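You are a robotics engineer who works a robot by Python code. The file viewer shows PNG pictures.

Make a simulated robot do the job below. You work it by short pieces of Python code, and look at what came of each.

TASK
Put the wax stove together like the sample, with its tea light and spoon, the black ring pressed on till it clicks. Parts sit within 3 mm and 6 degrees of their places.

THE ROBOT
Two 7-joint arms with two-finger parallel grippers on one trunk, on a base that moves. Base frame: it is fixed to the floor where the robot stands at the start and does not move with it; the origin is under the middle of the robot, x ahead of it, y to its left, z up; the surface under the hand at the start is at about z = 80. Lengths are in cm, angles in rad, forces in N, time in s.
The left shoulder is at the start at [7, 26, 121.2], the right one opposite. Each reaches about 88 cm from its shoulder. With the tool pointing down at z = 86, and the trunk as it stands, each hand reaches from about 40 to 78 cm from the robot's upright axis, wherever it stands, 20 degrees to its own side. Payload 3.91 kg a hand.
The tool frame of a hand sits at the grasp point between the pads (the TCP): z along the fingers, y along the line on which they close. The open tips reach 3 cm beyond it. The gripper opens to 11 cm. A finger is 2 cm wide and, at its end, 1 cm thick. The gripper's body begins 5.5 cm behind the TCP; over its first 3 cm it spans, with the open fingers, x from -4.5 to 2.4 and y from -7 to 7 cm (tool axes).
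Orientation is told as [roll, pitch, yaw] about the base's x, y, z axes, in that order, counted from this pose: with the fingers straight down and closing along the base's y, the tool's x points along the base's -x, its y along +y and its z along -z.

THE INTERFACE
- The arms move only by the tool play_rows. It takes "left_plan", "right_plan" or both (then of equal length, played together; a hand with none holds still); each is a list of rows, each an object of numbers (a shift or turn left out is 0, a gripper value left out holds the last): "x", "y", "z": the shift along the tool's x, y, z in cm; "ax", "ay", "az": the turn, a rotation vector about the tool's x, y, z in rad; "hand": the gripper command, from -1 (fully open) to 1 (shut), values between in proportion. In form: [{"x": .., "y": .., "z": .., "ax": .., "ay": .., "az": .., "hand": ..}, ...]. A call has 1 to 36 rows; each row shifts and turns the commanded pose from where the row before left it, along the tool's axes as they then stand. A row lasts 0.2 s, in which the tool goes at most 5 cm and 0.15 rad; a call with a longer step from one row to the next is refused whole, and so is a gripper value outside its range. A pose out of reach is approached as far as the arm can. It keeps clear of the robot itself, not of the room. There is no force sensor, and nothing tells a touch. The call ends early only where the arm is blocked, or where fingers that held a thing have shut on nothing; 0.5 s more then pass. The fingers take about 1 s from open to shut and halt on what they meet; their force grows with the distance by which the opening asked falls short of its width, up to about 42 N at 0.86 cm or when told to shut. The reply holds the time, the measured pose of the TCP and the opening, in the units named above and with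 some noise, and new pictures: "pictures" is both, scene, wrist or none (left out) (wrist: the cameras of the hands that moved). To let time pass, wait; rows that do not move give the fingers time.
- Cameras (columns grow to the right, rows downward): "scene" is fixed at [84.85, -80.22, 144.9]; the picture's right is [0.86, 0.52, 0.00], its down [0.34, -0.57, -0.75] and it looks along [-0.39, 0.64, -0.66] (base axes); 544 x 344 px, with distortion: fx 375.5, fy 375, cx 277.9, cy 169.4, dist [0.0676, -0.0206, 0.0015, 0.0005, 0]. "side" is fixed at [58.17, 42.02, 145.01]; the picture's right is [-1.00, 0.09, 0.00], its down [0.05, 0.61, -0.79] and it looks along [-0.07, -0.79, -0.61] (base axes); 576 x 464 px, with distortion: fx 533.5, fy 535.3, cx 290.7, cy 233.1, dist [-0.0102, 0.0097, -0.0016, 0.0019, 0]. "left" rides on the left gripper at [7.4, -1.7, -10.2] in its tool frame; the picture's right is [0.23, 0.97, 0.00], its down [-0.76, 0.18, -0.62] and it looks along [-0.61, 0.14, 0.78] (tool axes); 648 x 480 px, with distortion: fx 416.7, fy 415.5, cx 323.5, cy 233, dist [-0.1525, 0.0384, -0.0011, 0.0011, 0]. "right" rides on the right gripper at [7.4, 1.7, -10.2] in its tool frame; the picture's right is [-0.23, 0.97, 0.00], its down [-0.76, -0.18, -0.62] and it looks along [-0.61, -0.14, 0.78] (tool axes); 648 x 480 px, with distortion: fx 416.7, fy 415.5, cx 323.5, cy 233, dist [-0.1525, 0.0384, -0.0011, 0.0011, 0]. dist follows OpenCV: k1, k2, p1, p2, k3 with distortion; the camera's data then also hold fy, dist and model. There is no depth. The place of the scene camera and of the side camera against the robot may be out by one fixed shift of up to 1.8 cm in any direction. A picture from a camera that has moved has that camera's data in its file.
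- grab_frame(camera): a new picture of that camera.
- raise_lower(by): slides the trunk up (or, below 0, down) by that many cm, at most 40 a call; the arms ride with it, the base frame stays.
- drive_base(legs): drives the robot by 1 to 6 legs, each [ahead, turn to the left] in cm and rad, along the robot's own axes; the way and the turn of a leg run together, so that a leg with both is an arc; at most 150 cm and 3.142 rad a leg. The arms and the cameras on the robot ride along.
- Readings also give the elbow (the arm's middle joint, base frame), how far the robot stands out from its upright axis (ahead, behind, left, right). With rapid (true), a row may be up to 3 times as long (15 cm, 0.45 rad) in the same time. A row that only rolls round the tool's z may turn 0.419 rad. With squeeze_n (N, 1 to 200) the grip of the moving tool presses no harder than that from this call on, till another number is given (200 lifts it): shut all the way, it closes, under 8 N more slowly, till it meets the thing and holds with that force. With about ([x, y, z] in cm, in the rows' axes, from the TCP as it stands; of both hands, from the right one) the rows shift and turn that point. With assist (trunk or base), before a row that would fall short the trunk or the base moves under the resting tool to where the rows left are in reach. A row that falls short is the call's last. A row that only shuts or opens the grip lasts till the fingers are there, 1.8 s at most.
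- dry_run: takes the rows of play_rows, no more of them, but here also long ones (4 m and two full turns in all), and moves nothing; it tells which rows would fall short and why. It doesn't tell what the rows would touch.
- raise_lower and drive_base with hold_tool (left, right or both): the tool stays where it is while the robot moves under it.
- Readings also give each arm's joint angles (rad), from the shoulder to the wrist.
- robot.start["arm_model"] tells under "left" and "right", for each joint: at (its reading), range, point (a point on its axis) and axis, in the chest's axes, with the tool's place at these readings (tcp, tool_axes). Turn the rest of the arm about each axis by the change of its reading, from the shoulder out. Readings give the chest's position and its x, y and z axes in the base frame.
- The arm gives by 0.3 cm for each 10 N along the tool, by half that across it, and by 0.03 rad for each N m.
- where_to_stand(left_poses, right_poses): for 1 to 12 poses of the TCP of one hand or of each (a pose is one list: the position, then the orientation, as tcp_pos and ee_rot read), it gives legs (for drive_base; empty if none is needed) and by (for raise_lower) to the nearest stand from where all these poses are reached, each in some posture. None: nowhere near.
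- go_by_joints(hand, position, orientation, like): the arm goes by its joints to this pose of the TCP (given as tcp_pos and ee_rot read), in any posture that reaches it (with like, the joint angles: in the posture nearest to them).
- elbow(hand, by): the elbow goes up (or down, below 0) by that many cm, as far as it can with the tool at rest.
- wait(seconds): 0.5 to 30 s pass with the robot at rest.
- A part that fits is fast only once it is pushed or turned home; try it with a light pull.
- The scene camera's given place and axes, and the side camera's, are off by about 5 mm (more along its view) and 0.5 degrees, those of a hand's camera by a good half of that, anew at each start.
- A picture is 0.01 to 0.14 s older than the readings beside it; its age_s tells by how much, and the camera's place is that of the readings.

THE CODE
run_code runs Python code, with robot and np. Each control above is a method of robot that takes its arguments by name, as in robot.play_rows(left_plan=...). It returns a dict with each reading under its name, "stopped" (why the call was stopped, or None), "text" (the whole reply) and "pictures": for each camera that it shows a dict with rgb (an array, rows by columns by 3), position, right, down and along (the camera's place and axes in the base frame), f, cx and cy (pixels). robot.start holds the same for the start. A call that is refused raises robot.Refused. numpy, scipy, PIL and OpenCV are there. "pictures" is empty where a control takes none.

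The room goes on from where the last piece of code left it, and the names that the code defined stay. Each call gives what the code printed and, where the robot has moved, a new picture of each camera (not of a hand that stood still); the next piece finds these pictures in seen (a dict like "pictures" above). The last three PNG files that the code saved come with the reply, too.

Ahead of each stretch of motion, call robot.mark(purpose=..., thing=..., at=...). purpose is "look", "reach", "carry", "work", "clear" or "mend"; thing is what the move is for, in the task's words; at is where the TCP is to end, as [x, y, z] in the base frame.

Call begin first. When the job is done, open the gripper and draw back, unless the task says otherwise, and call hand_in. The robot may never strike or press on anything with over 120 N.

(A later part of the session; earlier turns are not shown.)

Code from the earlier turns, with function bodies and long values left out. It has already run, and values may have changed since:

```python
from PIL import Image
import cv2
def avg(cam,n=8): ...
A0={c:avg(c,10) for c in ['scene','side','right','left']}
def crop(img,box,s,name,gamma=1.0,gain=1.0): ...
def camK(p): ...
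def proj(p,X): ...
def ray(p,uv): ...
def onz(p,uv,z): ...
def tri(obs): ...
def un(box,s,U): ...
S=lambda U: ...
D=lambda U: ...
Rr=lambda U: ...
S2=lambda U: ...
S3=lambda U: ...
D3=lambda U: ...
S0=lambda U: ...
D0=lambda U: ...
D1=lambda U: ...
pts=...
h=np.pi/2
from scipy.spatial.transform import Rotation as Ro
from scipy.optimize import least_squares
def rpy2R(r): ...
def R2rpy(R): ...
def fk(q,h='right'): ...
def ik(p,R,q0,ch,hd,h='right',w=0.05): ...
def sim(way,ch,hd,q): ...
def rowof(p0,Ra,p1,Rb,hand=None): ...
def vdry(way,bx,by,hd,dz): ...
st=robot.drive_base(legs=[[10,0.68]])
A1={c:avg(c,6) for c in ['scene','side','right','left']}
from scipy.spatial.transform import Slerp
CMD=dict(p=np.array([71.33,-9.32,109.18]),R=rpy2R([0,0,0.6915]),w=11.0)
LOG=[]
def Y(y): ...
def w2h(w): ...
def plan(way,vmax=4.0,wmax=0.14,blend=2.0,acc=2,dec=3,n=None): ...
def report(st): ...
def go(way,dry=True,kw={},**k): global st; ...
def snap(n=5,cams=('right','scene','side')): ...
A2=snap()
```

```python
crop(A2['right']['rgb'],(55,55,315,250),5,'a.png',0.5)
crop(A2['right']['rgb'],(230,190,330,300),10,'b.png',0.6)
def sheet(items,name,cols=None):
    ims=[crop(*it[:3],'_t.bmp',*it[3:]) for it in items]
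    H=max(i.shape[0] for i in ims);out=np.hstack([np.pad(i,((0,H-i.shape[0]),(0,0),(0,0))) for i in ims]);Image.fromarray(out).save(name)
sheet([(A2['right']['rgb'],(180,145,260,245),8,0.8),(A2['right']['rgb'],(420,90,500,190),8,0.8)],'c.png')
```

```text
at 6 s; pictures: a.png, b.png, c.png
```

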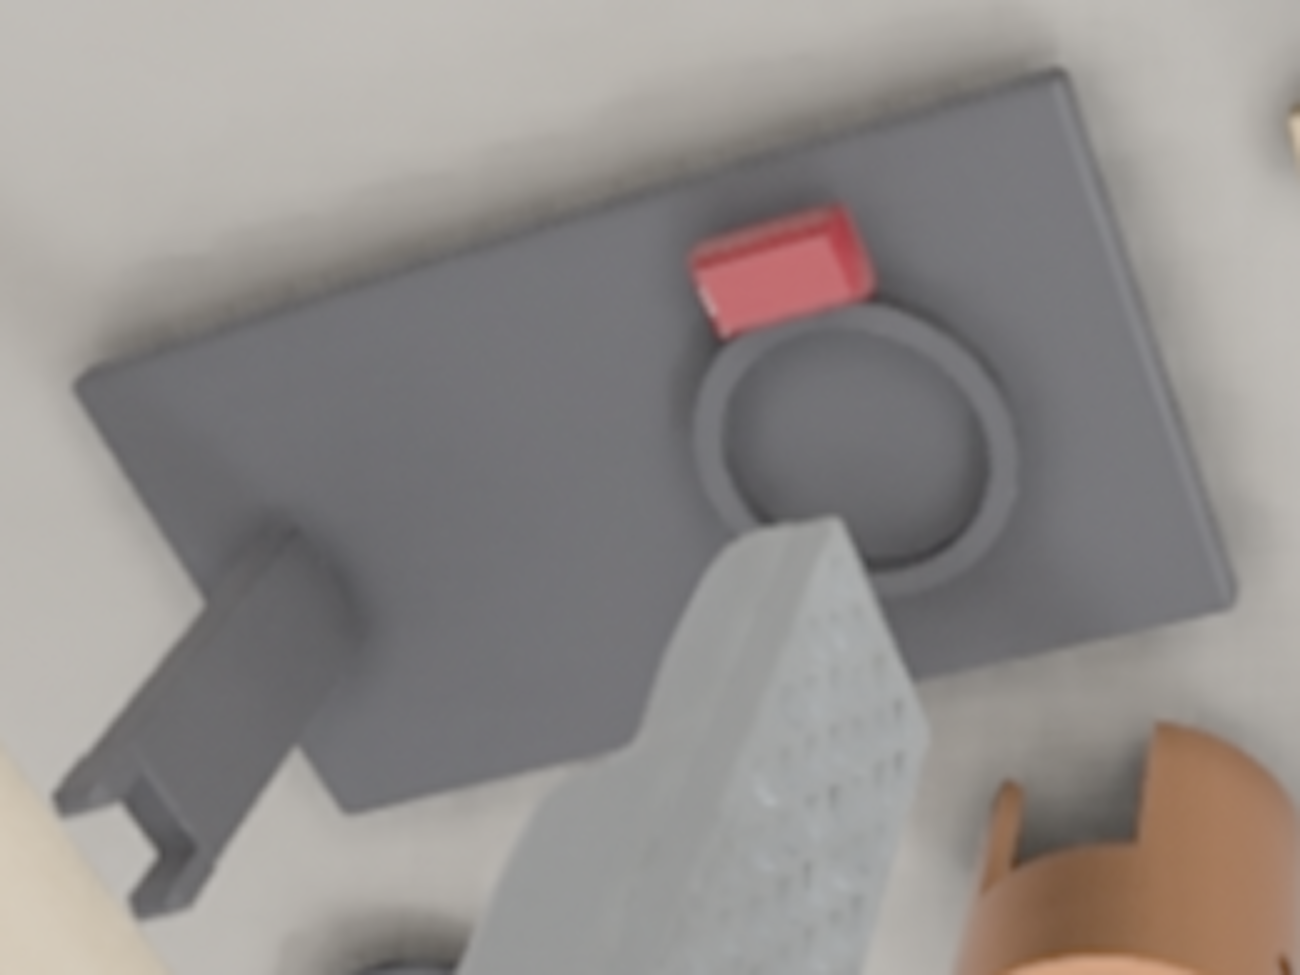

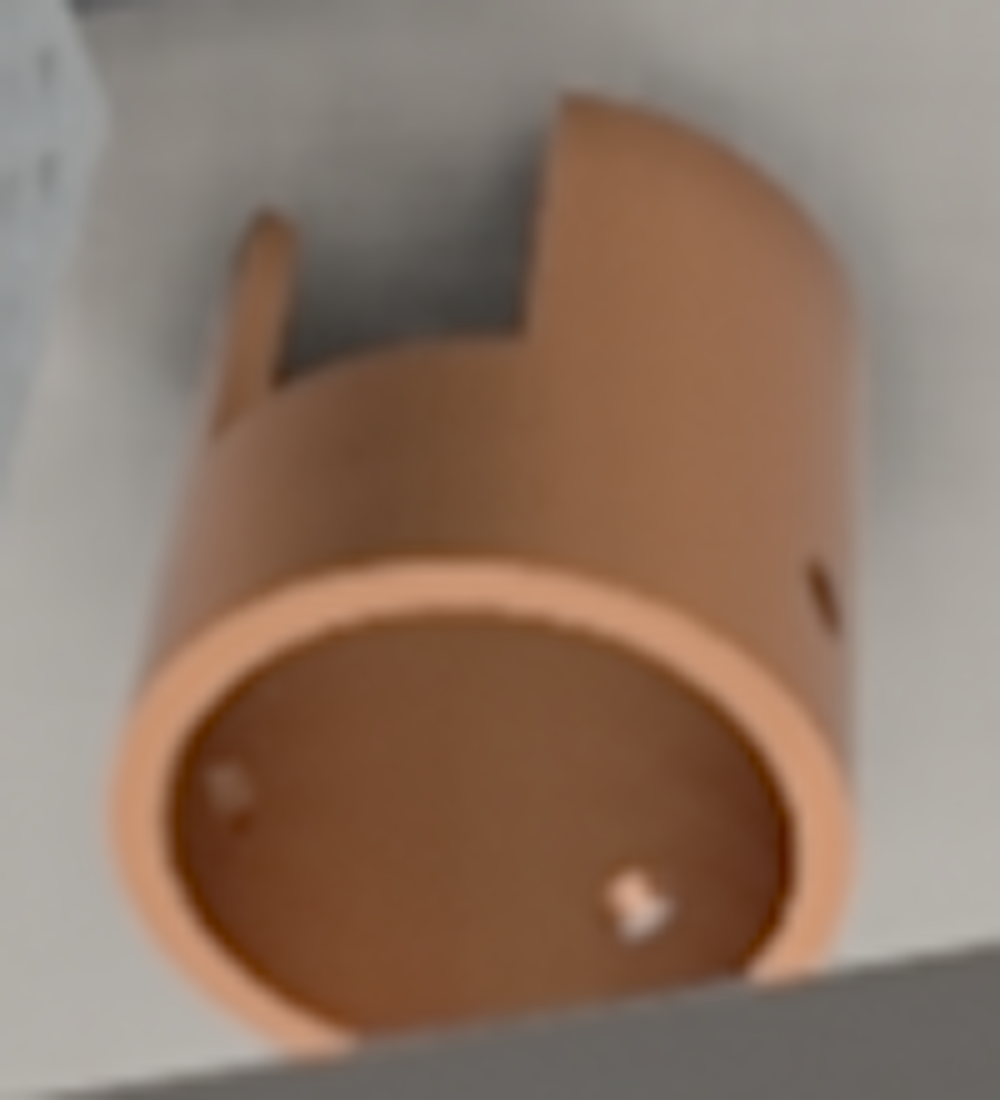

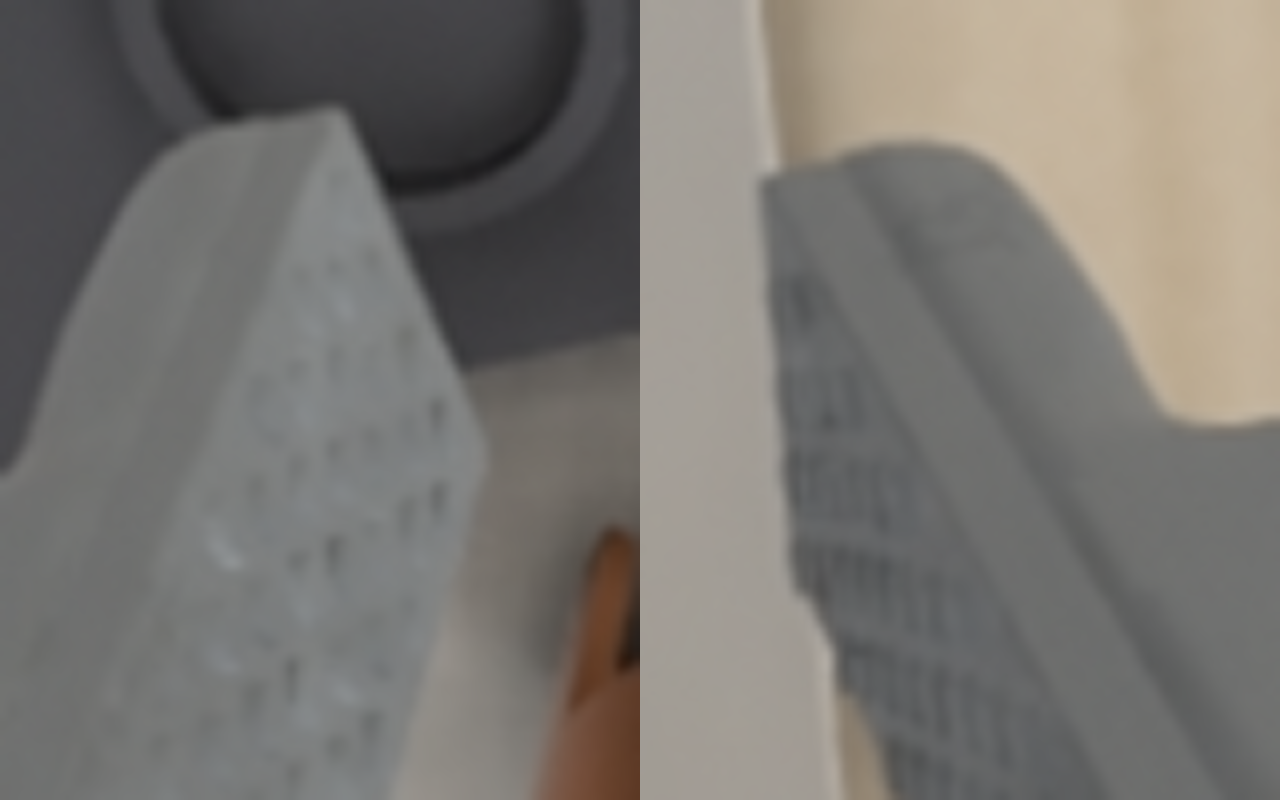

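```python
for A in (A0,A1,A2):
    s_=A['st'];R=rpy2R(s_['right_ee_rot']);K,d,Rc,c=camK(A['right'])
    print((R.T@(c-s_['right_tcp_pos'])).round(3),(Rc@R).round(4).tolist())
    ca=np.array(s_['chest axes']).T;a,b,_=fk(s_['right_joint angles']);print('  fk',(ca@a+s_['chest position']).round(2),R2rpy(ca@b).round(4),s_['right_tcp_pos'])
sheet([(A2['scene']['rgb'],(235,190,320,255),8,0.8),(A2['side']['rgb'],(185,115,260,175),8,0.8)],'a.png')
sheet([(A1['scene']['rgb'],(375,45,450,115),8,0.8),(A1['side']['rgb'],(95,190,185,280),8,0.8)],'b.png')
sheet([(A1['right']['rgb'],(140,155,220,255),8,0.8),(A1['right']['rgb'],(470,80,550,180),8,0.8)],'c.png')
```

```text
[  7.31   1.77 -10.29] [[-0.2279, 0.9737, -0.0009], [-0.761, -0.1787, -0.6236], [-0.6074, -0.1414, 0.7817]]
  fk [ 39.65 -49.34 109.16] [-0.0009 -0.0007 -0.0005] [39.7, -49.33, 109.07]
[  7.371   1.74  -10.312] [[-0.2272, 0.9739, 0.001], [-0.7607, -0.1768, -0.6246], [-0.6081, -0.1427, 0.781]]
  fk [ 71.35  -9.4  109.13] [ 0.0008 -0.0007  0.6919] [71.35, -9.32, 109.12]
[  7.379   1.601 -10.234] [[-0.2266, 0.974, -0.0004], [-0.7621, -0.1775, -0.6226], [-0.6065, -0.1408, 0.7825]]
  fk [ 62.47 -46.57  99.06] [-3.4000e-03 -4.0000e-04  1.5697e+00] [62.48, -46.45, 99.06]
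at 6 s; pictures: a.png, b.png, c.png
```

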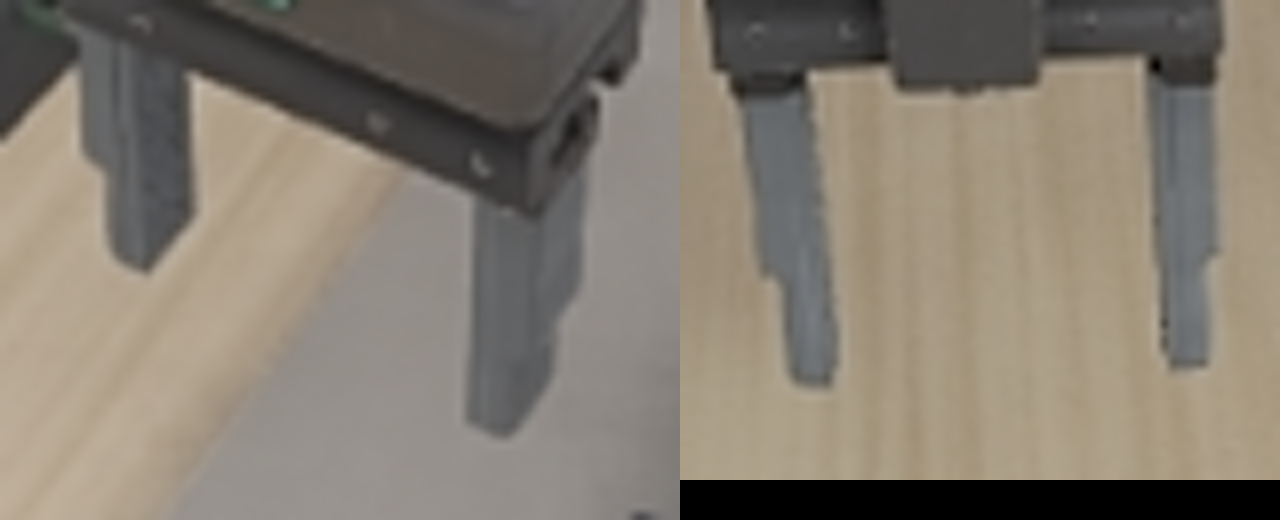

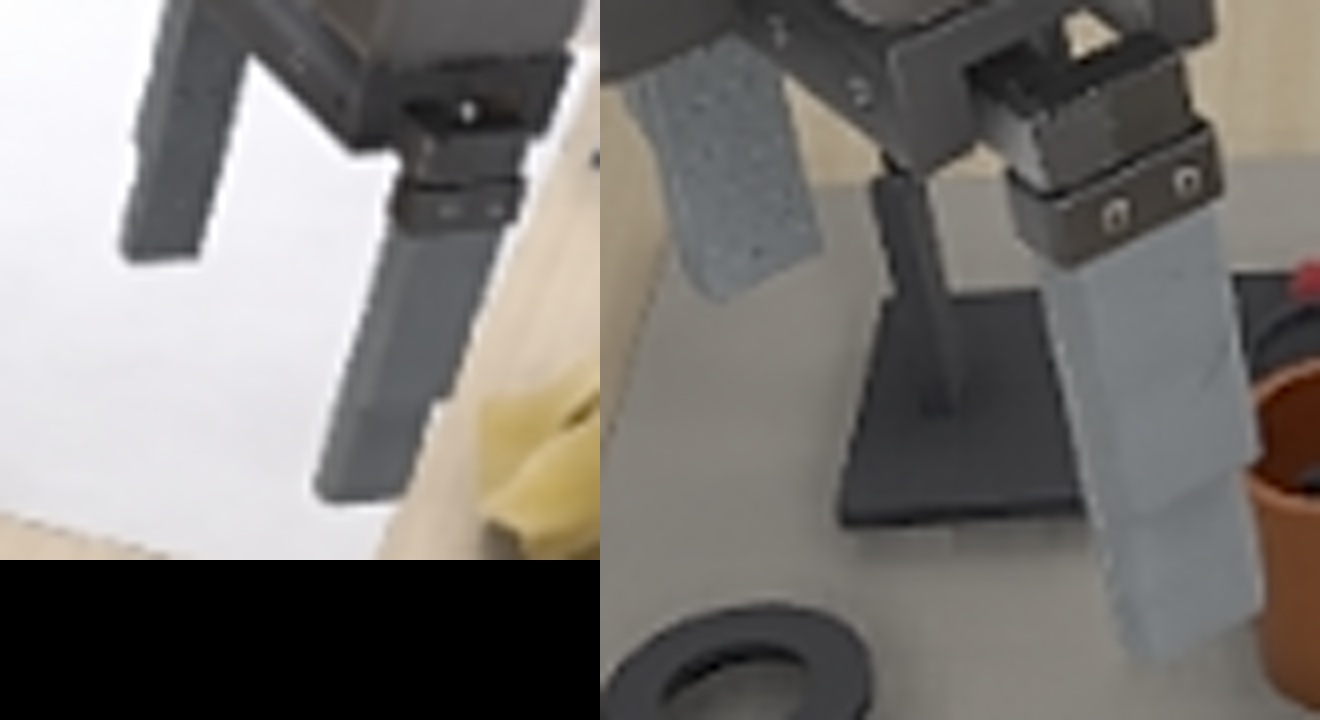

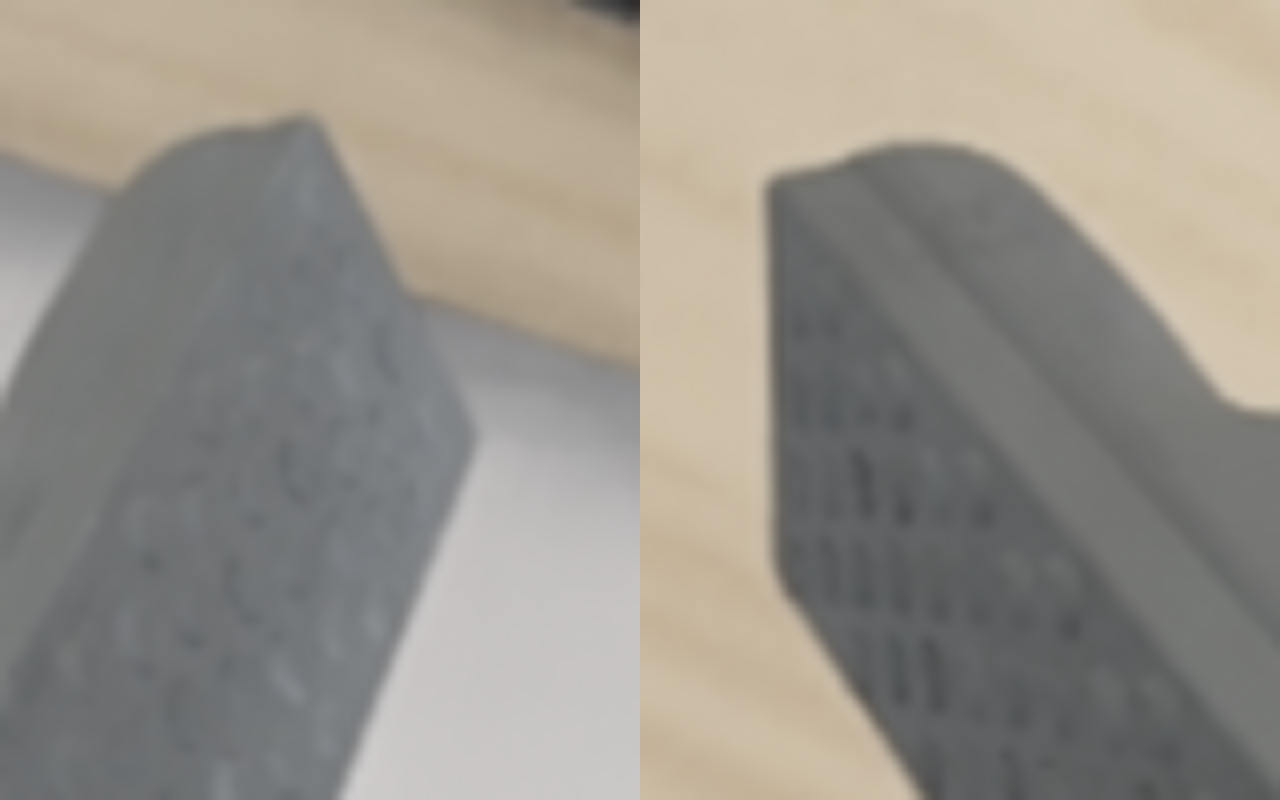

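```python
MOUNT_T=np.array([7.37,1.70,-10.24])
_M=np.array([[-0.2272,0.9739,0],[-0.7613,-0.1776,-0.6236],[-0.6073,-0.1416,0.7817]]);U_,_,V_=np.linalg.svd(_M);MOUNT_R=U_@V_
PAR={};PRI={};OBS=[];VIEW={}
def par(n,v,s): PAR[n]=np.atleast_1d(np.array(v,float));PRI[n]=(PAR[n].copy(),np.broadcast_to(np.array(s,float),PAR[n].shape).copy())
def rv(v):
    return cv2.Rodrigues(np.asarray(v,float))[0]
def toolmeas(A):
    s_=A['st'];K,d,Rc,c=camK(A['right']);R1=Rc.T@MOUNT_R;p1=c-R1@MOUNT_T
    ca=np.array(s_['chest axes']).T;a,b,_=fk(s_['right_joint angles'])
    p=(p1*1.5+np.array(s_['right_tcp_pos'])+0.5*(ca@a+s_['chest position']))/3
    R=Ro.from_matrix([R1,R1,rpy2R(s_['right_ee_rot']),ca@b]).mean().as_matrix();return p,R
def addshot(k,A):
    p,R=toolmeas(A);VIEW[k]=dict(A=A,p=p,R=R,w=A['st']['right_grip_width'],cam={c:camK(A[c]) for c in('right','scene','side') if c in A});par('T%s'%k,np.zeros(6),[.05]*3+[.001]*3)
def tool(P,k):
    v=VIEW[k];d=P['T%s'%k];return v['p']+d[:3],rv(d[3:])@v['R']
def cam(P,k,c):
    K,d,R,pos=VIEW[k]['cam'][c]
    if c=='right':
        p,Rt=tool(P,k);m=P['mount'];return K,d,MOUNT_R@rv(m[3:])@Rt.T,p+Rt@(MOUNT_T+m[:3])
    m=P[c];return K,d,R@rv(m[3:]),pos+m[:3]+P['shift']
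def pr(C,X):
    K,d,R,c=C;Yc=(np.atleast_2d(X)-c)@R.T;x=Yc[:,0]/Yc[:,2];y=Yc[:,1]/Yc[:,2];r2=x*x+y*y;g=1+d[0]*r2+d[1]*r2*r2
    return np.c_[K[0,0]*(x*g+2*d[2]*x*y+d[3]*(r2+2*x*x))+K[0,2],K[1,1]*(y*g+d[2]*(r2+2*y*y)+2*d[3]*x*y)+K[1,2]]
def cdict(k,c):
    K,d,R,pos=cam(PAR,k,c);return dict(f=K[0,0],fy=K[1,1],cx=K[0,2],cy=K[1,2],dist=d,right=R[0],down=R[1],along=R[2],position=pos)
def obs(name,k,c,fn,uv,sig=0.6,n=None):
    global OBS
    OBS=[o for o in OBS if o[:3]!=(name,k,c)];OBS.append((name,k,c,fn,np.atleast_2d(np.array(uv,float)),sig,n))
def resid(P,det=False):
    out=[];CC={}
    for name,k,c,fn,uv,sig,n in OBS:
        if (k,c) not in CC: CC[k,c]=cam(P,k,c)
        e=pr(CC[k,c],fn(P))-uv
        e=e.ravel() if n is None else (e*n).sum(1)
        if det: print(f'{name:12s}{k} {c:6s} n={len(uv)} rms={np.sqrt((e**2).mean()):.2f}',e.round(1) if n is None else f'mean {e.mean():.2f}')
        out.append(e/sig)
    return np.concatenate(out)
SD={}
def solve(det=False,show=None,only=None):
    keys=list(PAR) if only is None else list(only);idx=np.cumsum([0]+[len(PAR[k]) for k in keys])
    unp=lambda x:{**PAR,**{k:x[idx[i]:idx[i+1]] for i,k in enumerate(keys)}}
    m=np.concatenate([PRI[k][0] for k in keys]);s=np.concatenate([PRI[k][1] for k in keys])
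    def f(x):
        e=resid(unp(x));e=np.sign(e)*np.sqrt(8*(np.sqrt(1+e*e/4)-1));return np.r_[e,(x-m)/s]
    r=least_squares(f,np.concatenate([PAR[k] for k in keys]),x_scale=np.minimum(s,.3),max_nfev=15)
    PAR.update({k:v.copy() for k,v in unp(r.x).items()});sd_=np.sqrt(np.diag(np.linalg.inv(r.jac.T@r.jac)))
    SD.update({k:sd_[idx[i]:idx[i+1]] for i,k in enumerate(keys)})
    if det: resid(PAR,True)
    np.set_printoptions(suppress=True,linewidth=200)
    for k in (keys if show is None else show): print(k,PAR[k].round(3),'+-',SD[k].round(3))
par('mount',np.zeros(6),[.3]*3+[.005]*3);par('scene',np.zeros(6),[.7]*3+[.009]*3);par('side',np.zeros(6),[.7]*3+[.009]*3);par('shift',np.zeros(3),1)
for i,A in enumerate((A0,A1,A2)): addshot(i,A)
VIEW[0]['w']=VIEW[1]['w']=11.0
par('fing',[1.0,3.0,0.0,0.0],[.15,.05,.1,.03])  # half width, tip z, gap offset, x offset
def fing(k,L):
    def f(P):
        p,R=tool(P,k);a,z,g,x0=P['fing'];return p+np.array([[x0+sx*a,sy*(VIEW[k]['w']/2+g),z] for sx,sy in L])@R.T
    return f
F4=[(1,-1),(-1,-1),(1,1),(-1,1)]
obs('fing',1,'right',fing(1,F4),[un((140,155),8,(315,114)),un((140,155),8,(480,435)),un((470,80),8,(765-640,182)),un((470,80),8,(773-640,575))],.7)
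obs('fing',2,'right',fing(2,F4),[un((180,145),8,(342,104)),un((180,145),8,(488,450)),un((420,90),8,(760-640,178)),un((420,90),8,(790-640,585))],.7)
obs('fing',2,'scene',fing(2,[(1,1),(-1,1),(1,-1)]),[un((235,190),8,(148,273)),un((235,190),8,(197,212)),un((235,190),8,(466,425))],.6)
obs('fing',2,'side',fing(2,[(-1,-1),(-1,1)]),[un((185,115),8,(833-680,385)),un((185,115),8,(1167-680,368))],.6)
obs('fing',1,'scene',fing(1,[(1,1),(-1,1)]),[un((375,45),8,(132,264)),un((375,45),8,(198,259))],.7)
obs('fing',1,'side',fing(1,[(1,-1),(-1,-1)]),[un((95,190),8,(824-600,250)),un((95,190),8,(722-600,303))],.7)
par('zm',80.5,2);par('plate',[75,-41,0.02],[2,2,.2]);par('splate',[82.3,-6.7,-1.54],[2,2,.2]);par('pdim',[15.8,8.3,0.6],[1,1,.5])
def onpl(P,L,key='plate'):
    x,y,a=P[key];L=np.atleast_2d(np.array(L,float));return L@rv([0,0,a]).T+[x,y,P['zm'][0]+P['pdim'][2]]
def plc(L,key='plate'):
    return lambda P:onpl(P,np.array([(l+(0,))[:3] for l in L])*P['pdim']*[.5,.5,1],key)
obs('plate',0,'scene',plc([(-1,1),(-1,-1),(1,-1),(1,1),(-1,-1,-1),(1,-1,-1)]),[S((238,391)),S((87,655)),S((752,985)),S((864,682)),S((87,668)),S((748,1000))],.5)
obs('plate',0,'side',plc([(-1,1),(-1,-1),(1,-1),(1,1),(1,1,-1),(-1,1,-1)]),[D((1122,478)),D((1128,244)),D((411,290)),D((358,530)),D((362,550)),D((1124,497))],.5)
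obs('plate',0,'right',plc([(-1,1),(-1,-1),(-1,1,-1),(-1,-1,-1)]),[Rr((785,408)),Rr((368,488)),Rr((780,390)),Rr((367,470))],.6)
R2=lambda U:un((55,55),5,U);R1_=lambda U:un((170,10),5,U)
obs('plate',2,'right',plc([(1,-1),(1,1),(-1,1),(-1,-1,-1)]),[R2((72,385)),R2((347,816)),R2((1228,609)),R2((1065,65))],.7)
obs('splate',0,'scene',plc([(1,-1),(1,1),(-1,1),(-1,-1)],'splate'),[S3((170,785)),S3((637,952)),S3((799,432)),S3((373,303))],.5)
obs('splate',0,'side',plc([(1,-1),(1,1),(-1,1),(-1,-1),(-1,1,-1)],'splate'),[D3((756,382)),D3((312,417)),D3((104,1160)),D3((627,1116)),D3((115,1181))],.5)
obs('splate',1,'right',plc([(1,-1,-1),(-1,-1)],'splate'),[R1_((295,262)),R1_((1066,611))],.7)
def free(name,X,s=3): par(name,X,s);return lambda P:P[name].reshape(-1,3)
def flat(name,ix=None): return lambda P:np.c_[P[name].reshape(-1,2),np.full(len(P[name])//2,P['zm'][0])][slice(None) if ix is None else ix]
par('label',[74.5,-14.5,77.5,-14.5,77,1,74,1],3)
obs('label',1,'right',flat('label'),[R1_((358,67)),R1_((310,204)),R1_((1088,552)),R1_((1158,436))],.4)
obs('label',0,'side',flat('label'),[D3((946,391)),D3((815,400)),D3((695,1144)),D3((856,1129))],.4)
obs('label',0,'scene',flat('label',[1,2,3]),[S3((103,802)),S3((318,317)),S3((195,275))],.4)
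par('mat',[56.5,-52.5,88,3],3)
obs('mat',0,'scene',flat('mat',[0]),[S2((106,512))]);obs('mat',0,'side',flat('mat',[0]),[un((205,195),14,(785,127))]);obs('mat',0,'right',flat('mat',[0]),[(326.5,183.)],1)
par('tea',[61.3,-47,82.1,1.85],2);par('body',[70,-32.2,86.6,2.75,2.35],2);par('ring',[84,-30.4,81.6,2.85,1.5],2);par('sbowl',[82.3,-3.2,88.5,1.25,1.85],2);par('bowl',[72.2,-3.5,82.2],2);par('block',[62.8,-43.9,81.2],2);par('lug',[71.5,-44,82.3],2)
c3=lambda n:(lambda P:P[n][:3])
for n_,key in [('tea','tea'),('body','body'),('ring','ring'),('sbowl','Sbowl'),('bowl','spoonbowl'),('block','block'),('lug','lug')]:
    for (p_,uv),c in zip(pts[key],['scene','side','right']): obs(n_,0,c,c3(n_),[uv],.5)
obs('tea',2,'right',c3('tea'),[un((200,0),3,(447,93))]);obs('block',2,'right',c3('block'),[un((200,0),3,(410,241))]);obs('lug',2,'right',c3('lug'),[R2((777,284))])
obs('ring',1,'right',c3('ring'),[un((5,5),10,(453,455))],1);obs('sbowl',1,'right',c3('sbowl'),[R1_((768,874))]);obs('bowl',1,'right',c3('bowl'),[R1_((1016,240))])
solve(True)
```

```text
fing        1 right  n=4 rms=0.34 [ 0.  -0.5 -0.   0.6  0.1 -0.1 -0.2  0.6]
fing        2 right  n=4 rms=0.63 [-0.1  0.4 -0.1  0.  -0.3  0.3  0.3 -1.7]
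fing        2 scene  n=3 rms=0.26 [-0.1  0.3 -0.   0.4 -0.1 -0.4]
fing        2 side   n=2 rms=0.35 [ 0.6 -0.4  0.2  0. ]
fing        1 scene  n=2 rms=0.21 [-0.4  0.2  0.1 -0. ]
fing        1 side   n=2 rms=0.39 [ 0.5 -0.1 -0.6 -0.1]
plate       0 scene  n=6 rms=0.32 [ 0.2  0.2  0.2 -0.2  0.   0.2 -0.  -0.9  0.   0.3 -0.2  0.3]
plate       0 side   n=6 rms=0.35 [-0.4  0.  -0.3 -0.1 -0.  -0.2 -0.1 -0.2  0.2  0.5 -0.3  0.8]
plate       0 right  n=4 rms=0.47 [ 0.2 -0.   0.4  0.2 -0.6 -0.8 -0.3 -0.7]
plate       2 right  n=4 rms=0.38 [-0.  -0.2 -0.2 -0.1  0.9 -0.2 -0.4  0.1]
splate      0 scene  n=4 rms=0.27 [ 0.2 -0.   0.1 -0.1 -0.1  0.5  0.2  0.4]
splate      0 side   n=5 rms=0.35 [-0.4  0.   0.2 -0.1  0.2  0.3 -0.4  0.1  0.3  0.7]
splate      1 right  n=2 rms=0.62 [ 0.2 -0.8 -0.8 -0.4]
label       1 right  n=4 rms=0.11 [ 0.1  0.1 -0.1 -0.2  0.2  0.1  0.1  0.1]
label       0 side   n=4 rms=0.18 [ 0.1 -0.2 -0.1 -0.1 -0.  -0.3 -0.1 -0.2]
label       0 scene  n=3 rms=0.35 [ 0.4 -0.7  0.1 -0.2 -0.1  0.1]
mat         0 scene  n=1 rms=0.86 [-0.2 -1.2]
mat         0 side   n=1 rms=0.53 [ 0.3 -0.7]
mat         0 right  n=1 rms=2.03 [-0.1  2.9]
tea         0 scene  n=1 rms=0.26 [0.1 0.3]
tea         0 side   n=1 rms=0.15 [0.1 0.2]
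tea         0 right  n=1 rms=0.20 [-0.1  0.2]
body        0 scene  n=1 rms=0.00 [ 0. -0.]
body        0 side   n=1 rms=0.01 [-0.  0.]
ring        0 scene  n=1 rms=0.09 [-0.1  0. ]
ring        0 side   n=1 rms=0.10 [-0.1 -0.1]
sbowl       0 scene  n=1 rms=0.23 [-0.3  0.1]
sbowl       0 side   n=1 rms=0.08 [0.1 0.1]
bowl        0 scene  n=1 rms=0.03 [0. 0.]
bowl        0 side   n=1 rms=0.15 [0.2 0. ]
block       0 scene  n=1 rms=0.20 [-0.3 -0.1]
block       0 side   n=1 rms=0.37 [0.3 0.4]
block       0 right  n=1 rms=0.26 [0.1 0.3]
lug         0 scene  n=1 rms=0.12 [-0.1  0.1]
lug         0 side   n=1 rms=0.02 [-0.  0.]
tea         2 right  n=1 rms=0.19 [0.2 0.1]
block       2 right  n=1 rms=0.12 [-0.1 -0.2]
lug         2 right  n=1 rms=0.06 [-0.   0.1]
ring        1 right  n=1 rms=0.15 [0.2 0. ]
sbowl       1 right  n=1 rms=0.20 [-0.1  0.3]
bowl        1 right  n=1 rms=0.12 [-0.1  0.2]
mount [-0.281 -0.31  -0.089  0.001  0.001 -0.003] +- [0.058 0.037 0.076 0.002 0.002 0.002]
scene [-0.65  -0.253 -0.194  0.004 -0.     0.017] +- [0.478 0.461 0.468 0.003 0.003 0.002]
side [ 0.217 -0.042  0.381 -0.003  0.003 -0.004] +- [0.475 0.462 0.47  0.002 0.003 0.002]
shift [-0.883 -0.603  0.382] +- [0.46  0.45  0.474]
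T0 [ 0.022 -0.019  0.007 -0.    -0.     0.   ] +- [0.048 0.046 0.048 0.001 0.001 0.001]
T1 [-0.02   0.019 -0.006  0.     0.    -0.   ] +- [0.046 0.048 0.045 0.001 0.001 0.001]
T2 [ 0.001  0.008 -0.004 -0.     0.    -0.   ] +- [0.045 0.046 0.045 0.001 0.001 0.001]
fing [ 0.969  3.006  0.063 -0.007] +- [0.011 0.049 0.023 0.028]
zm [81.208] +- [0.105]
plate [ 74.56  -42.026   0.018] +- [0.061 0.065 0.003]
splate [82.226 -7.735 -1.553] +- [0.078 0.081 0.003]
pdim [15.791  8.352  0.715] +- [0.047 0.036 0.044]
label [ 74.585 -15.849  77.158 -15.813  76.87    0.177  74.23    0.138] +- [0.07  0.072 0.072 0.073 0.079 0.087 0.077 0.085]
mat [ 56.129 -53.12   88.      3.   ] +- [0.104 0.103 3.    3.   ]
tea [ 60.951 -47.74   82.677   1.85 ] +- [0.059 0.061 0.116 2.   ]
body [ 69.548 -33.163  87.072   2.75    2.35 ] +- [0.082 0.111 0.122 2.    2.   ]
ring [ 83.642 -31.47   81.853   2.85    1.5  ] +- [0.086 0.099 0.13  2.    2.   ]
sbowl [82.16  -4.226 88.704  1.25   1.85 ] +- [0.084 0.083 0.116 2.    2.   ]
bowl [72.011 -4.422 82.521] +- [0.077 0.082 0.131]
block [ 62.401 -44.597  81.712] +- [0.06  0.065 0.118]
lug [ 71.064 -44.91   82.858] +- [0.068 0.074 0.127]
at 6 s; pictures: none, as the robot has not moved
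```

```python
from scipy.ndimage import map_coordinates, gaussian_filter1d
OBS=[o for o in OBS if o[:3]!=('mat',0,'right')]
def circ(cf,th):
    def f(P):
        r=cf(P);c,rad=r[0],r[1];v=np.c_[np.cos(th),np.sin(th),0*th]*rad
        return c+(v if len(r)==2 else v@r[2].T)
    return f
def findedge(img,uv,n,rng,pol,chan):
    g=np.asarray(img,float)@np.array(chan);g=g
    t=np.arange(-rng-1.5,rng+1.51,.1);Q=uv[:,None,:]+t[None,:,None]*n[:,None,:]
    v=map_coordinates(g,[Q[...,1],Q[...,0]],order=3,mode='nearest');d=gaussian_filter1d(v,4,axis=1,order=1)*10
    d=np.abs(d) if pol==0 else d*pol
    d[:,np.abs(t)>rng]=-1;i=d.argmax(1);s=d.max(1);q=uv+t[i][:,None]*n
    ok=(np.abs(t[i])<rng-.15)&(q[:,0]>2)&(q[:,1]>2)&(q[:,0]<g.shape[1]-3)&(q[:,1]<g.shape[0]-3)
    return q,s,ok
GR=(1/3,1/3,1/3);RB=(1,0,-1)
def edge(name,k,c,cf,deg=(0,360),pol=0,rng=2.5,chan=GR,sig=.6,N=36,thr=2,add=True):
    degs=[deg] if np.isscalar(deg[0]) else deg
    th=np.radians(np.concatenate([np.arange(a,b,360/N) for a,b in degs]));C=cam(PAR,k,c)
    uv=pr(C,circ(cf,th)(PAR));tg=pr(C,circ(cf,th+1e-3)(PAR))-uv;n=np.c_[tg[:,1],-tg[:,0]];n/=np.linalg.norm(n,axis=1,keepdims=True)
    n*=np.sign(((uv-pr(C,cf(PAR)[0]))*n).sum(1))[:,None]
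    q,s,ok=findedge(VIEW[k]['A'][c]['rgb'],uv,n,rng,pol,chan);ok&=s>thr
    if ok.sum()==0: print('no edge',name,k,c);return
    if add: obs(name,k,c,circ(cf,th[ok]),q[ok],sig,n[ok])
    return th[ok],q[ok],n[ok]
def over(k,c,box,s,name,curves=(),gamma=.6,pts_=True,ret=False):
    a=crop(VIEW[k]['A'][c]['rgb'],box,s,'_t.bmp',gamma).copy();C=cam(PAR,k,c)
    T=lambda uv:np.round(((uv-box[:2]+.5)*s-.5)*8).astype(np.int32)
    for X in curves: cv2.polylines(a,[T(pr(C,X))],False,(0,255,0),1,cv2.LINE_AA,3)
    if pts_:
        for o in OBS:
            if o[1:3]==(k,c):
                for u in T(o[4]): cv2.circle(a,tuple(int(x) for x in u),16,(0,0,255),-1,cv2.LINE_AA,3)
    if ret: return a
    Image.fromarray(a).save(name)
def hs(ims,name):
    H=max(i.shape[0] for i in ims);Image.fromarray(np.hstack([np.pad(i,((0,H-i.shape[0]),(0,0),(0,0))) for i in ims])).save(name)
TH=np.linspace(0,2*np.pi,73)
cc=lambda n,i=3:(lambda P:(P[n][:3],P[n][i]))
cv=lambda cf:circ(cf,TH)(PAR)
def ringpts(c,r): return np.array(c)+np.c_[np.cos(TH),np.sin(TH),0*TH]*r
c2=cdict(2,'right')
q=onz(c2,[R2(u) for u in [(722,440),(990,460),(835,322),(890,573),(694,440),(1018,460)]],82.25);print(q.round(2))
par('seat',[71.0,-42.1,82.25,1.95,2.35],1)
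for it in range(2):
    for k,c in [(0,'scene'),(0,'side'),(0,'right'),(2,'right')]: edge('tea',k,c,cc('tea'),pol=-1,thr=10)
    for k,c in [(0,'scene'),(0,'side'),(2,'right')]:
        edge('body',k,c,cc('body',4),pol=1,chan=(1,0,0),deg=(0,360) if k==0 else (130,380),thr=8)
    edge('bodyo',2,'right',cc('body',3),pol=-1,chan=RB,deg=(130,380),thr=5,rng=2)
    edge('seat',2,'right',cc('seat',3),pol=1,deg=(90,375),thr=1);edge('seat',0,'scene',cc('seat',3),pol=1,thr=1.5,rng=1.6);edge('seat',0,'side',cc('seat',3),pol=1,deg=(200,340),thr=1.5,rng=1.6)
    edge('seato',2,'right',cc('seat',4),pol=-1,deg=[(-50,30),(80,110)],thr=1,rng=2)
    for k,c in [(0,'scene'),(0,'side'),(1,'right')]: edge('sbowl',k,c,cc('sbowl'),pol=1,chan=(0,1,-1),thr=8)
    solve(it==1,show=['mount','fing','zm','pdim','plate','tea','body','seat','sbowl','lug'] if it else [])
over(2,'right',(170,0,400,305),4,'a.png',[cv(cc('tea')),cv(cc('body')),cv(cc('body',4)),cv(cc('seat')),cv(cc('seat',4)),ringpts([*PAR['body'][:2],PAR['zm'][0]],PAR['body'][3])])
```

```text
[[ 72.99 -42.68  82.25]
 [ 69.29 -41.41  82.25]
 [ 70.71 -43.98  82.25]
 [ 71.37 -39.99  82.25]
 [ 73.39 -42.79  82.25]
 [ 68.89 -41.32  82.25]]
fing        1 right  n=4 rms=0.33 [ 0.1 -0.5  0.1  0.6 -0.  -0.2 -0.3  0.5]
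fing        2 right  n=4 rms=0.66 [-0.1  0.5 -0.1  0.  -0.2  0.2  0.3 -1.8]
fing        2 scene  n=3 rms=0.24 [-0.2 -0.  -0.1  0.1 -0.  -0.6]
fing        2 side   n=2 rms=0.27 [ 0.4 -0.4  0.1 -0. ]
fing        1 scene  n=2 rms=0.22 [-0.3  0.2  0.2  0.1]
fing        1 side   n=2 rms=0.44 [ 0.3 -0.1 -0.8 -0.1]
plate       0 scene  n=6 rms=0.31 [ 0.1  0.1  0.  -0.3 -0.1  0.3 -0.1 -0.8 -0.1  0.2 -0.3  0.4]
plate       0 side   n=6 rms=0.35 [-0.5 -0.  -0.4 -0.1 -0.1 -0.2 -0.2 -0.2  0.1  0.5 -0.3  0.8]
plate       0 right  n=4 rms=0.46 [ 0.1 -0.   0.4  0.2 -0.6 -0.8 -0.3 -0.7]
plate       2 right  n=4 rms=0.37 [-0.  -0.1 -0.1 -0.1  0.8 -0.1 -0.6  0.3]
splate      0 scene  n=4 rms=0.31 [ 0.1 -0.1 -0.1 -0.  -0.3  0.7  0.1  0.5]
splate      0 side   n=5 rms=0.35 [-0.4  0.   0.1 -0.1  0.1  0.4 -0.5  0.1  0.3  0.7]
splate      1 right  n=2 rms=0.58 [ 0.2 -0.7 -0.8 -0.4]
label       1 right  n=4 rms=0.12 [ 0.1  0.1 -0.1 -0.1  0.2  0.1  0.2  0.1]
label       0 side   n=4 rms=0.21 [ 0.2 -0.3 -0.1 -0.2 -0.1 -0.4 -0.1 -0.2]
label       0 scene  n=3 rms=0.35 [ 0.3 -0.8 -0.  -0.1 -0.2  0.1]
mat         0 scene  n=1 rms=0.47 [-0.1 -0.7]
mat         0 side   n=1 rms=0.78 [-0.5 -1. ]
ring        0 scene  n=1 rms=0.16 [-0.2  0. ]
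ring        0 side   n=1 rms=0.09 [-0.1 -0. ]
bowl        0 scene  n=1 rms=0.08 [-0.1  0.1]
bowl        0 side   n=1 rms=0.13 [ 0.2 -0. ]
block       0 scene  n=1 rms=0.35 [-0.4 -0.2]
block       0 side   n=1 rms=0.36 [0.2 0.4]
block       0 right  n=1 rms=0.18 [0.1 0.2]
lug         0 scene  n=1 rms=0.18 [-0.2  0.1]
lug         0 side   n=1 rms=0.07 [-0.1  0. ]
block       2 right  n=1 rms=0.15 [-0.2 -0.1]
lug         2 right  n=1 rms=0.07 [-0.   0.1]
ring        1 right  n=1 rms=0.15 [0.1 0.2]
bowl        1 right  n=1 rms=0.15 [-0.   0.2]
tea         0 scene  n=36 rms=0.22 mean -0.19
tea         0 side   n=36 rms=0.15 mean 0.08
tea         0 right  n=36 rms=0.14 mean -0.08
tea         2 right  n=31 rms=0.15 mean 0.09
body        0 scene  n=36 rms=0.10 mean 0.05
body        0 side   n=36 rms=0.12 mean 0.03
body        2 right  n=25 rms=0.11 mean -0.04
bodyo       2 right  n=24 rms=0.15 mean 0.00
seat        2 right  n=29 rms=0.13 mean 0.07
seat        0 scene  n=35 rms=0.41 mean -0.19
seat        0 side   n=14 rms=0.12 mean 0.01
seato       2 right  n=11 rms=0.13 mean -0.00
sbowl       0 scene  n=36 rms=0.40 mean 0.38
sbowl       0 side   n=36 rms=0.10 mean -0.07
sbowl       1 right  n=36 rms=0.08 mean -0.07
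mount [-0.245 -0.306 -0.113  0.001  0.002 -0.004] +- [0.05  0.035 0.072 0.002 0.002 0.001]
fing [ 0.971  3.007  0.074 -0.003] +- [0.011 0.049 0.02  0.028]
zm [81.254] +- [0.1]
pdim [15.787  8.354  0.71 ] +- [0.045 0.034 0.043]
plate [ 74.576 -42.032   0.018] +- [0.057 0.061 0.003]
tea [ 60.975 -47.735  82.763   1.902] +- [0.049 0.052 0.091 0.007]
body [ 69.538 -33.115  87.084   2.806   2.383] +- [0.048 0.055 0.082 0.012 0.01 ]
seat [ 71.083 -42.1    82.547   1.958   2.347] +- [0.052 0.058 0.094 0.009 0.017]
sbowl [82.15  -4.218 88.778  1.442  1.85 ] +- [0.068 0.069 0.09  0.008 2.   ]
lug [ 71.082 -44.917  82.879] +- [0.066 0.071 0.123]
at 6 s; pictures: a.png
```

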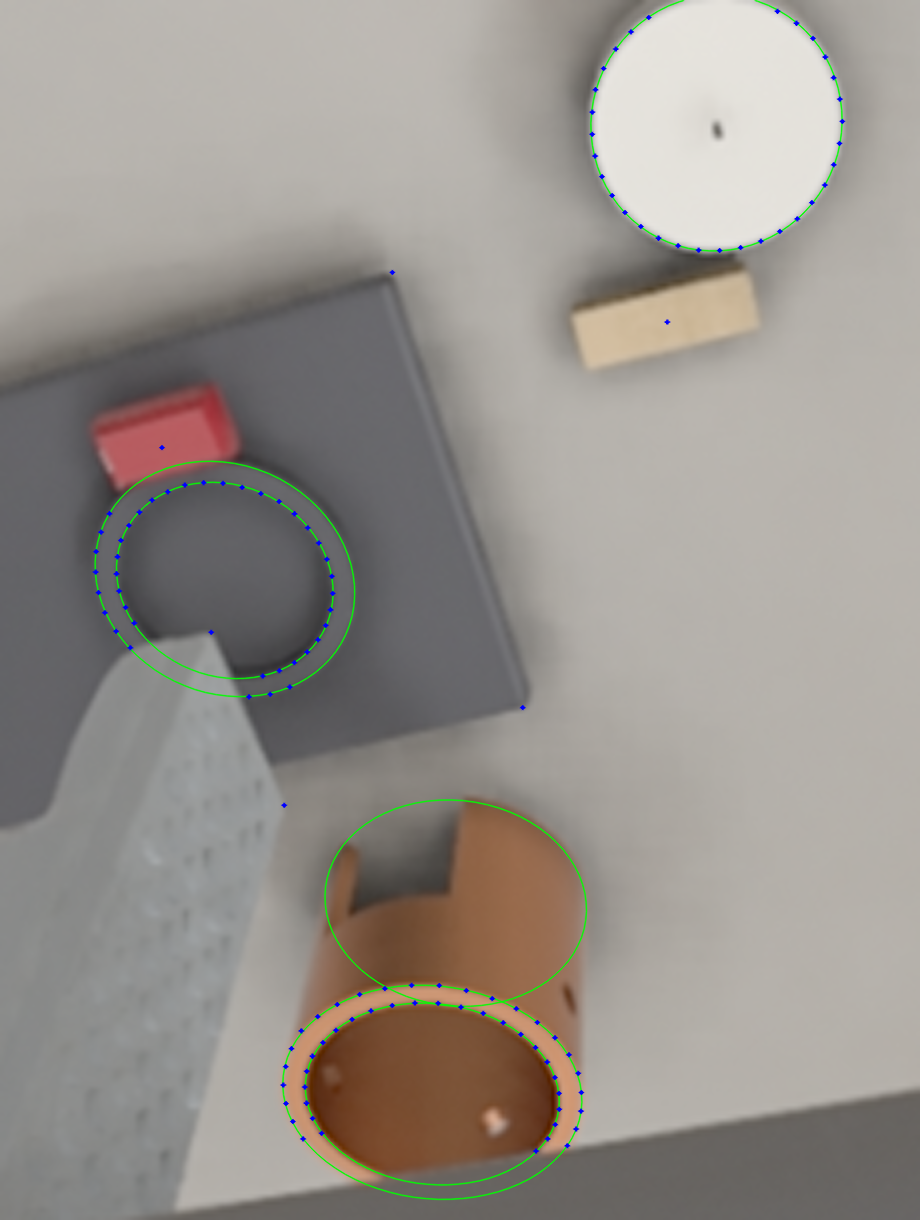

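```python
p,R=tool(PAR,2);print(p.round(2),R2rpy(R).round(4))
robot.mark(purpose='reach',thing='tea light',at=[60.97,-47.73,85.0])
go([([60.9,-47.73,88.5],None,5.6),([60.9,-47.73,85.0],None,5.6)],vmax=3.5)
A3=snap();addshot(3,A3);p,R=tool(PAR,3);print(p.round(2),R2rpy(R).round(4))
over(3,'right',(0,0,648,340),2,'a.png',[cv(cc('tea')),cv(cc('seat')),cv(cc('seat',4)),fing(3,[(1,-1),(-1,-1),(-1,1),(1,1),(1,-1)])(PAR)])
```

```text
[ 62.53 -46.48  99.07] [-0.0033 -0.0003  1.5708]
7 rows
stopped: None | t 7.4 | cmd [ 60.9  -47.73  85.  ] [0.    0.    1.571] | meas [60.78, -47.71, 85.07] [-0.002, -0.003, 1.569] d [-0.12  0.02  0.07] w 5.62 
 q [0.803, 2.018, -1.822, 1.723, -0.579, 0.18, 0.449] chest [9.34, 3.21, 121.12] elbow [45.97, -46.15, 130.1]
[ 60.78 -47.64  85.  ] [-0.0022 -0.0025  1.5693]
at 7 s; pictures: scene, right, side, a.png
```

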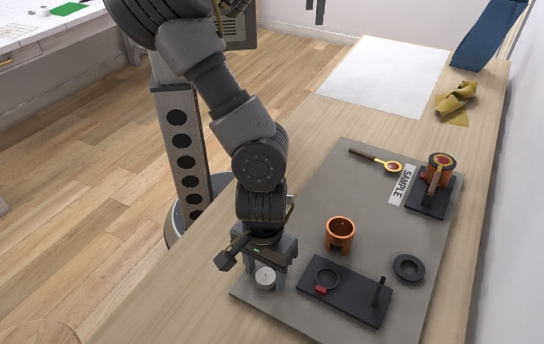

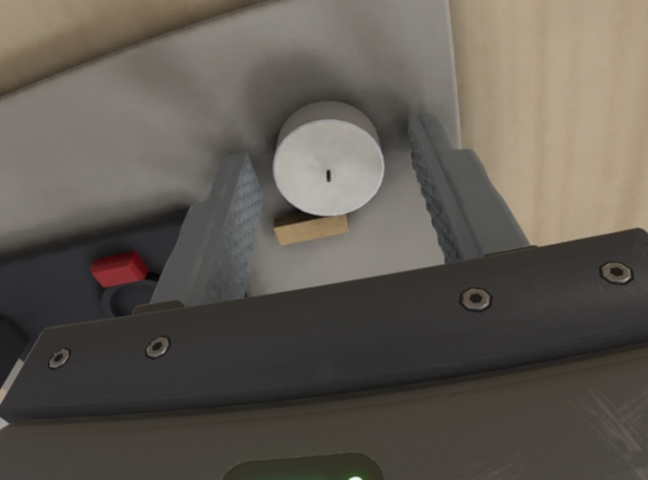

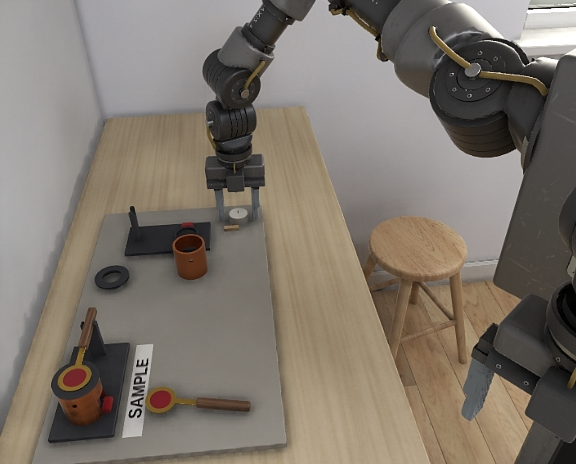

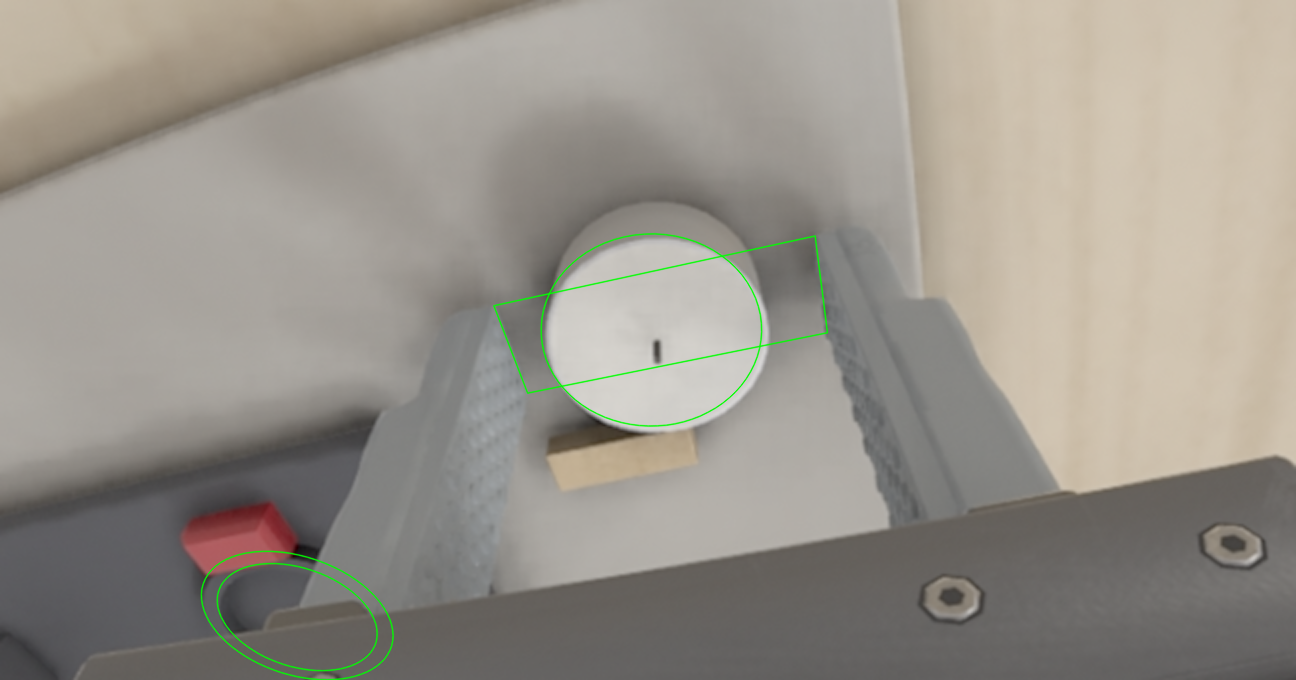

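```python
par('T3',np.zeros(6),[.07]*3+[.001]*3)
edge('tea',3,'right',cc('tea'),pol=-1,thr=6,rng=5)
edge('teab',3,'right',lambda P:(np.r_[P['tea'][:2],P['zm']],P['tea'][3]),pol=-1,thr=2,rng=4,deg=(210,320))
obs('block',3,'right',c3('block'),[un((0,0),2,(623,460))],1)
solve(show=['mount','zm','T3','tea','seat'])
p,R=tool(PAR,3);print(p.round(2),'tea in tool',(R.T@(PAR['tea'][:3]-p)).round(3))
def grip(w,sq=None,n=1):
    global st
    kw={} if sq is None else dict(squeeze_n=sq)
    st=robot.play_rows(right_plan=[dict(hand=w2h(w))]*n,**kw);CMD['w']=w;report(st);return st
if np.abs(R.T@(PAR['tea'][:3]-p))[:2].max()<0.25:
    grip(0,15)
    A4=snap();addshot(4,A4)
    over(4,'right',(200,70,460,270),5,'a.png',[cv(cc('tea'))])
```

```text
mount [-0.251 -0.315 -0.099  0.002  0.002 -0.004] +- [0.048 0.033 0.071 0.002 0.002 0.001]
zm [81.263] +- [0.088]
T3 [ 0.055 -0.026 -0.083  0.    -0.    -0.   ] +- [0.041 0.044 0.049 0.001 0.001 0.001]
tea [ 60.939 -47.721  82.838   1.901] +- [0.04  0.047 0.082 0.007]
seat [ 71.038 -42.091  82.596   1.956   2.343] +- [0.045 0.054 0.088 0.009 0.017]
[ 60.84 -47.67  84.92] tea in tool [ 0.055 -0.099  2.082]
stopped: None | t 9.4 | cmd [ 60.9  -47.73  85.  ] [0.    0.    1.571] | meas [60.8, -47.7, 84.97] [-0.001, -0.002, 1.569] d [-0.1   0.03 -0.03] w 3.69 
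 q [0.803, 2.019, -1.82, 1.721, -0.581, 0.183, 0.449] chest [9.32, 3.23, 121.12] elbow [45.97, -46.15, 130.1]
at 9 s; pictures: scene, right, side, a.png
```

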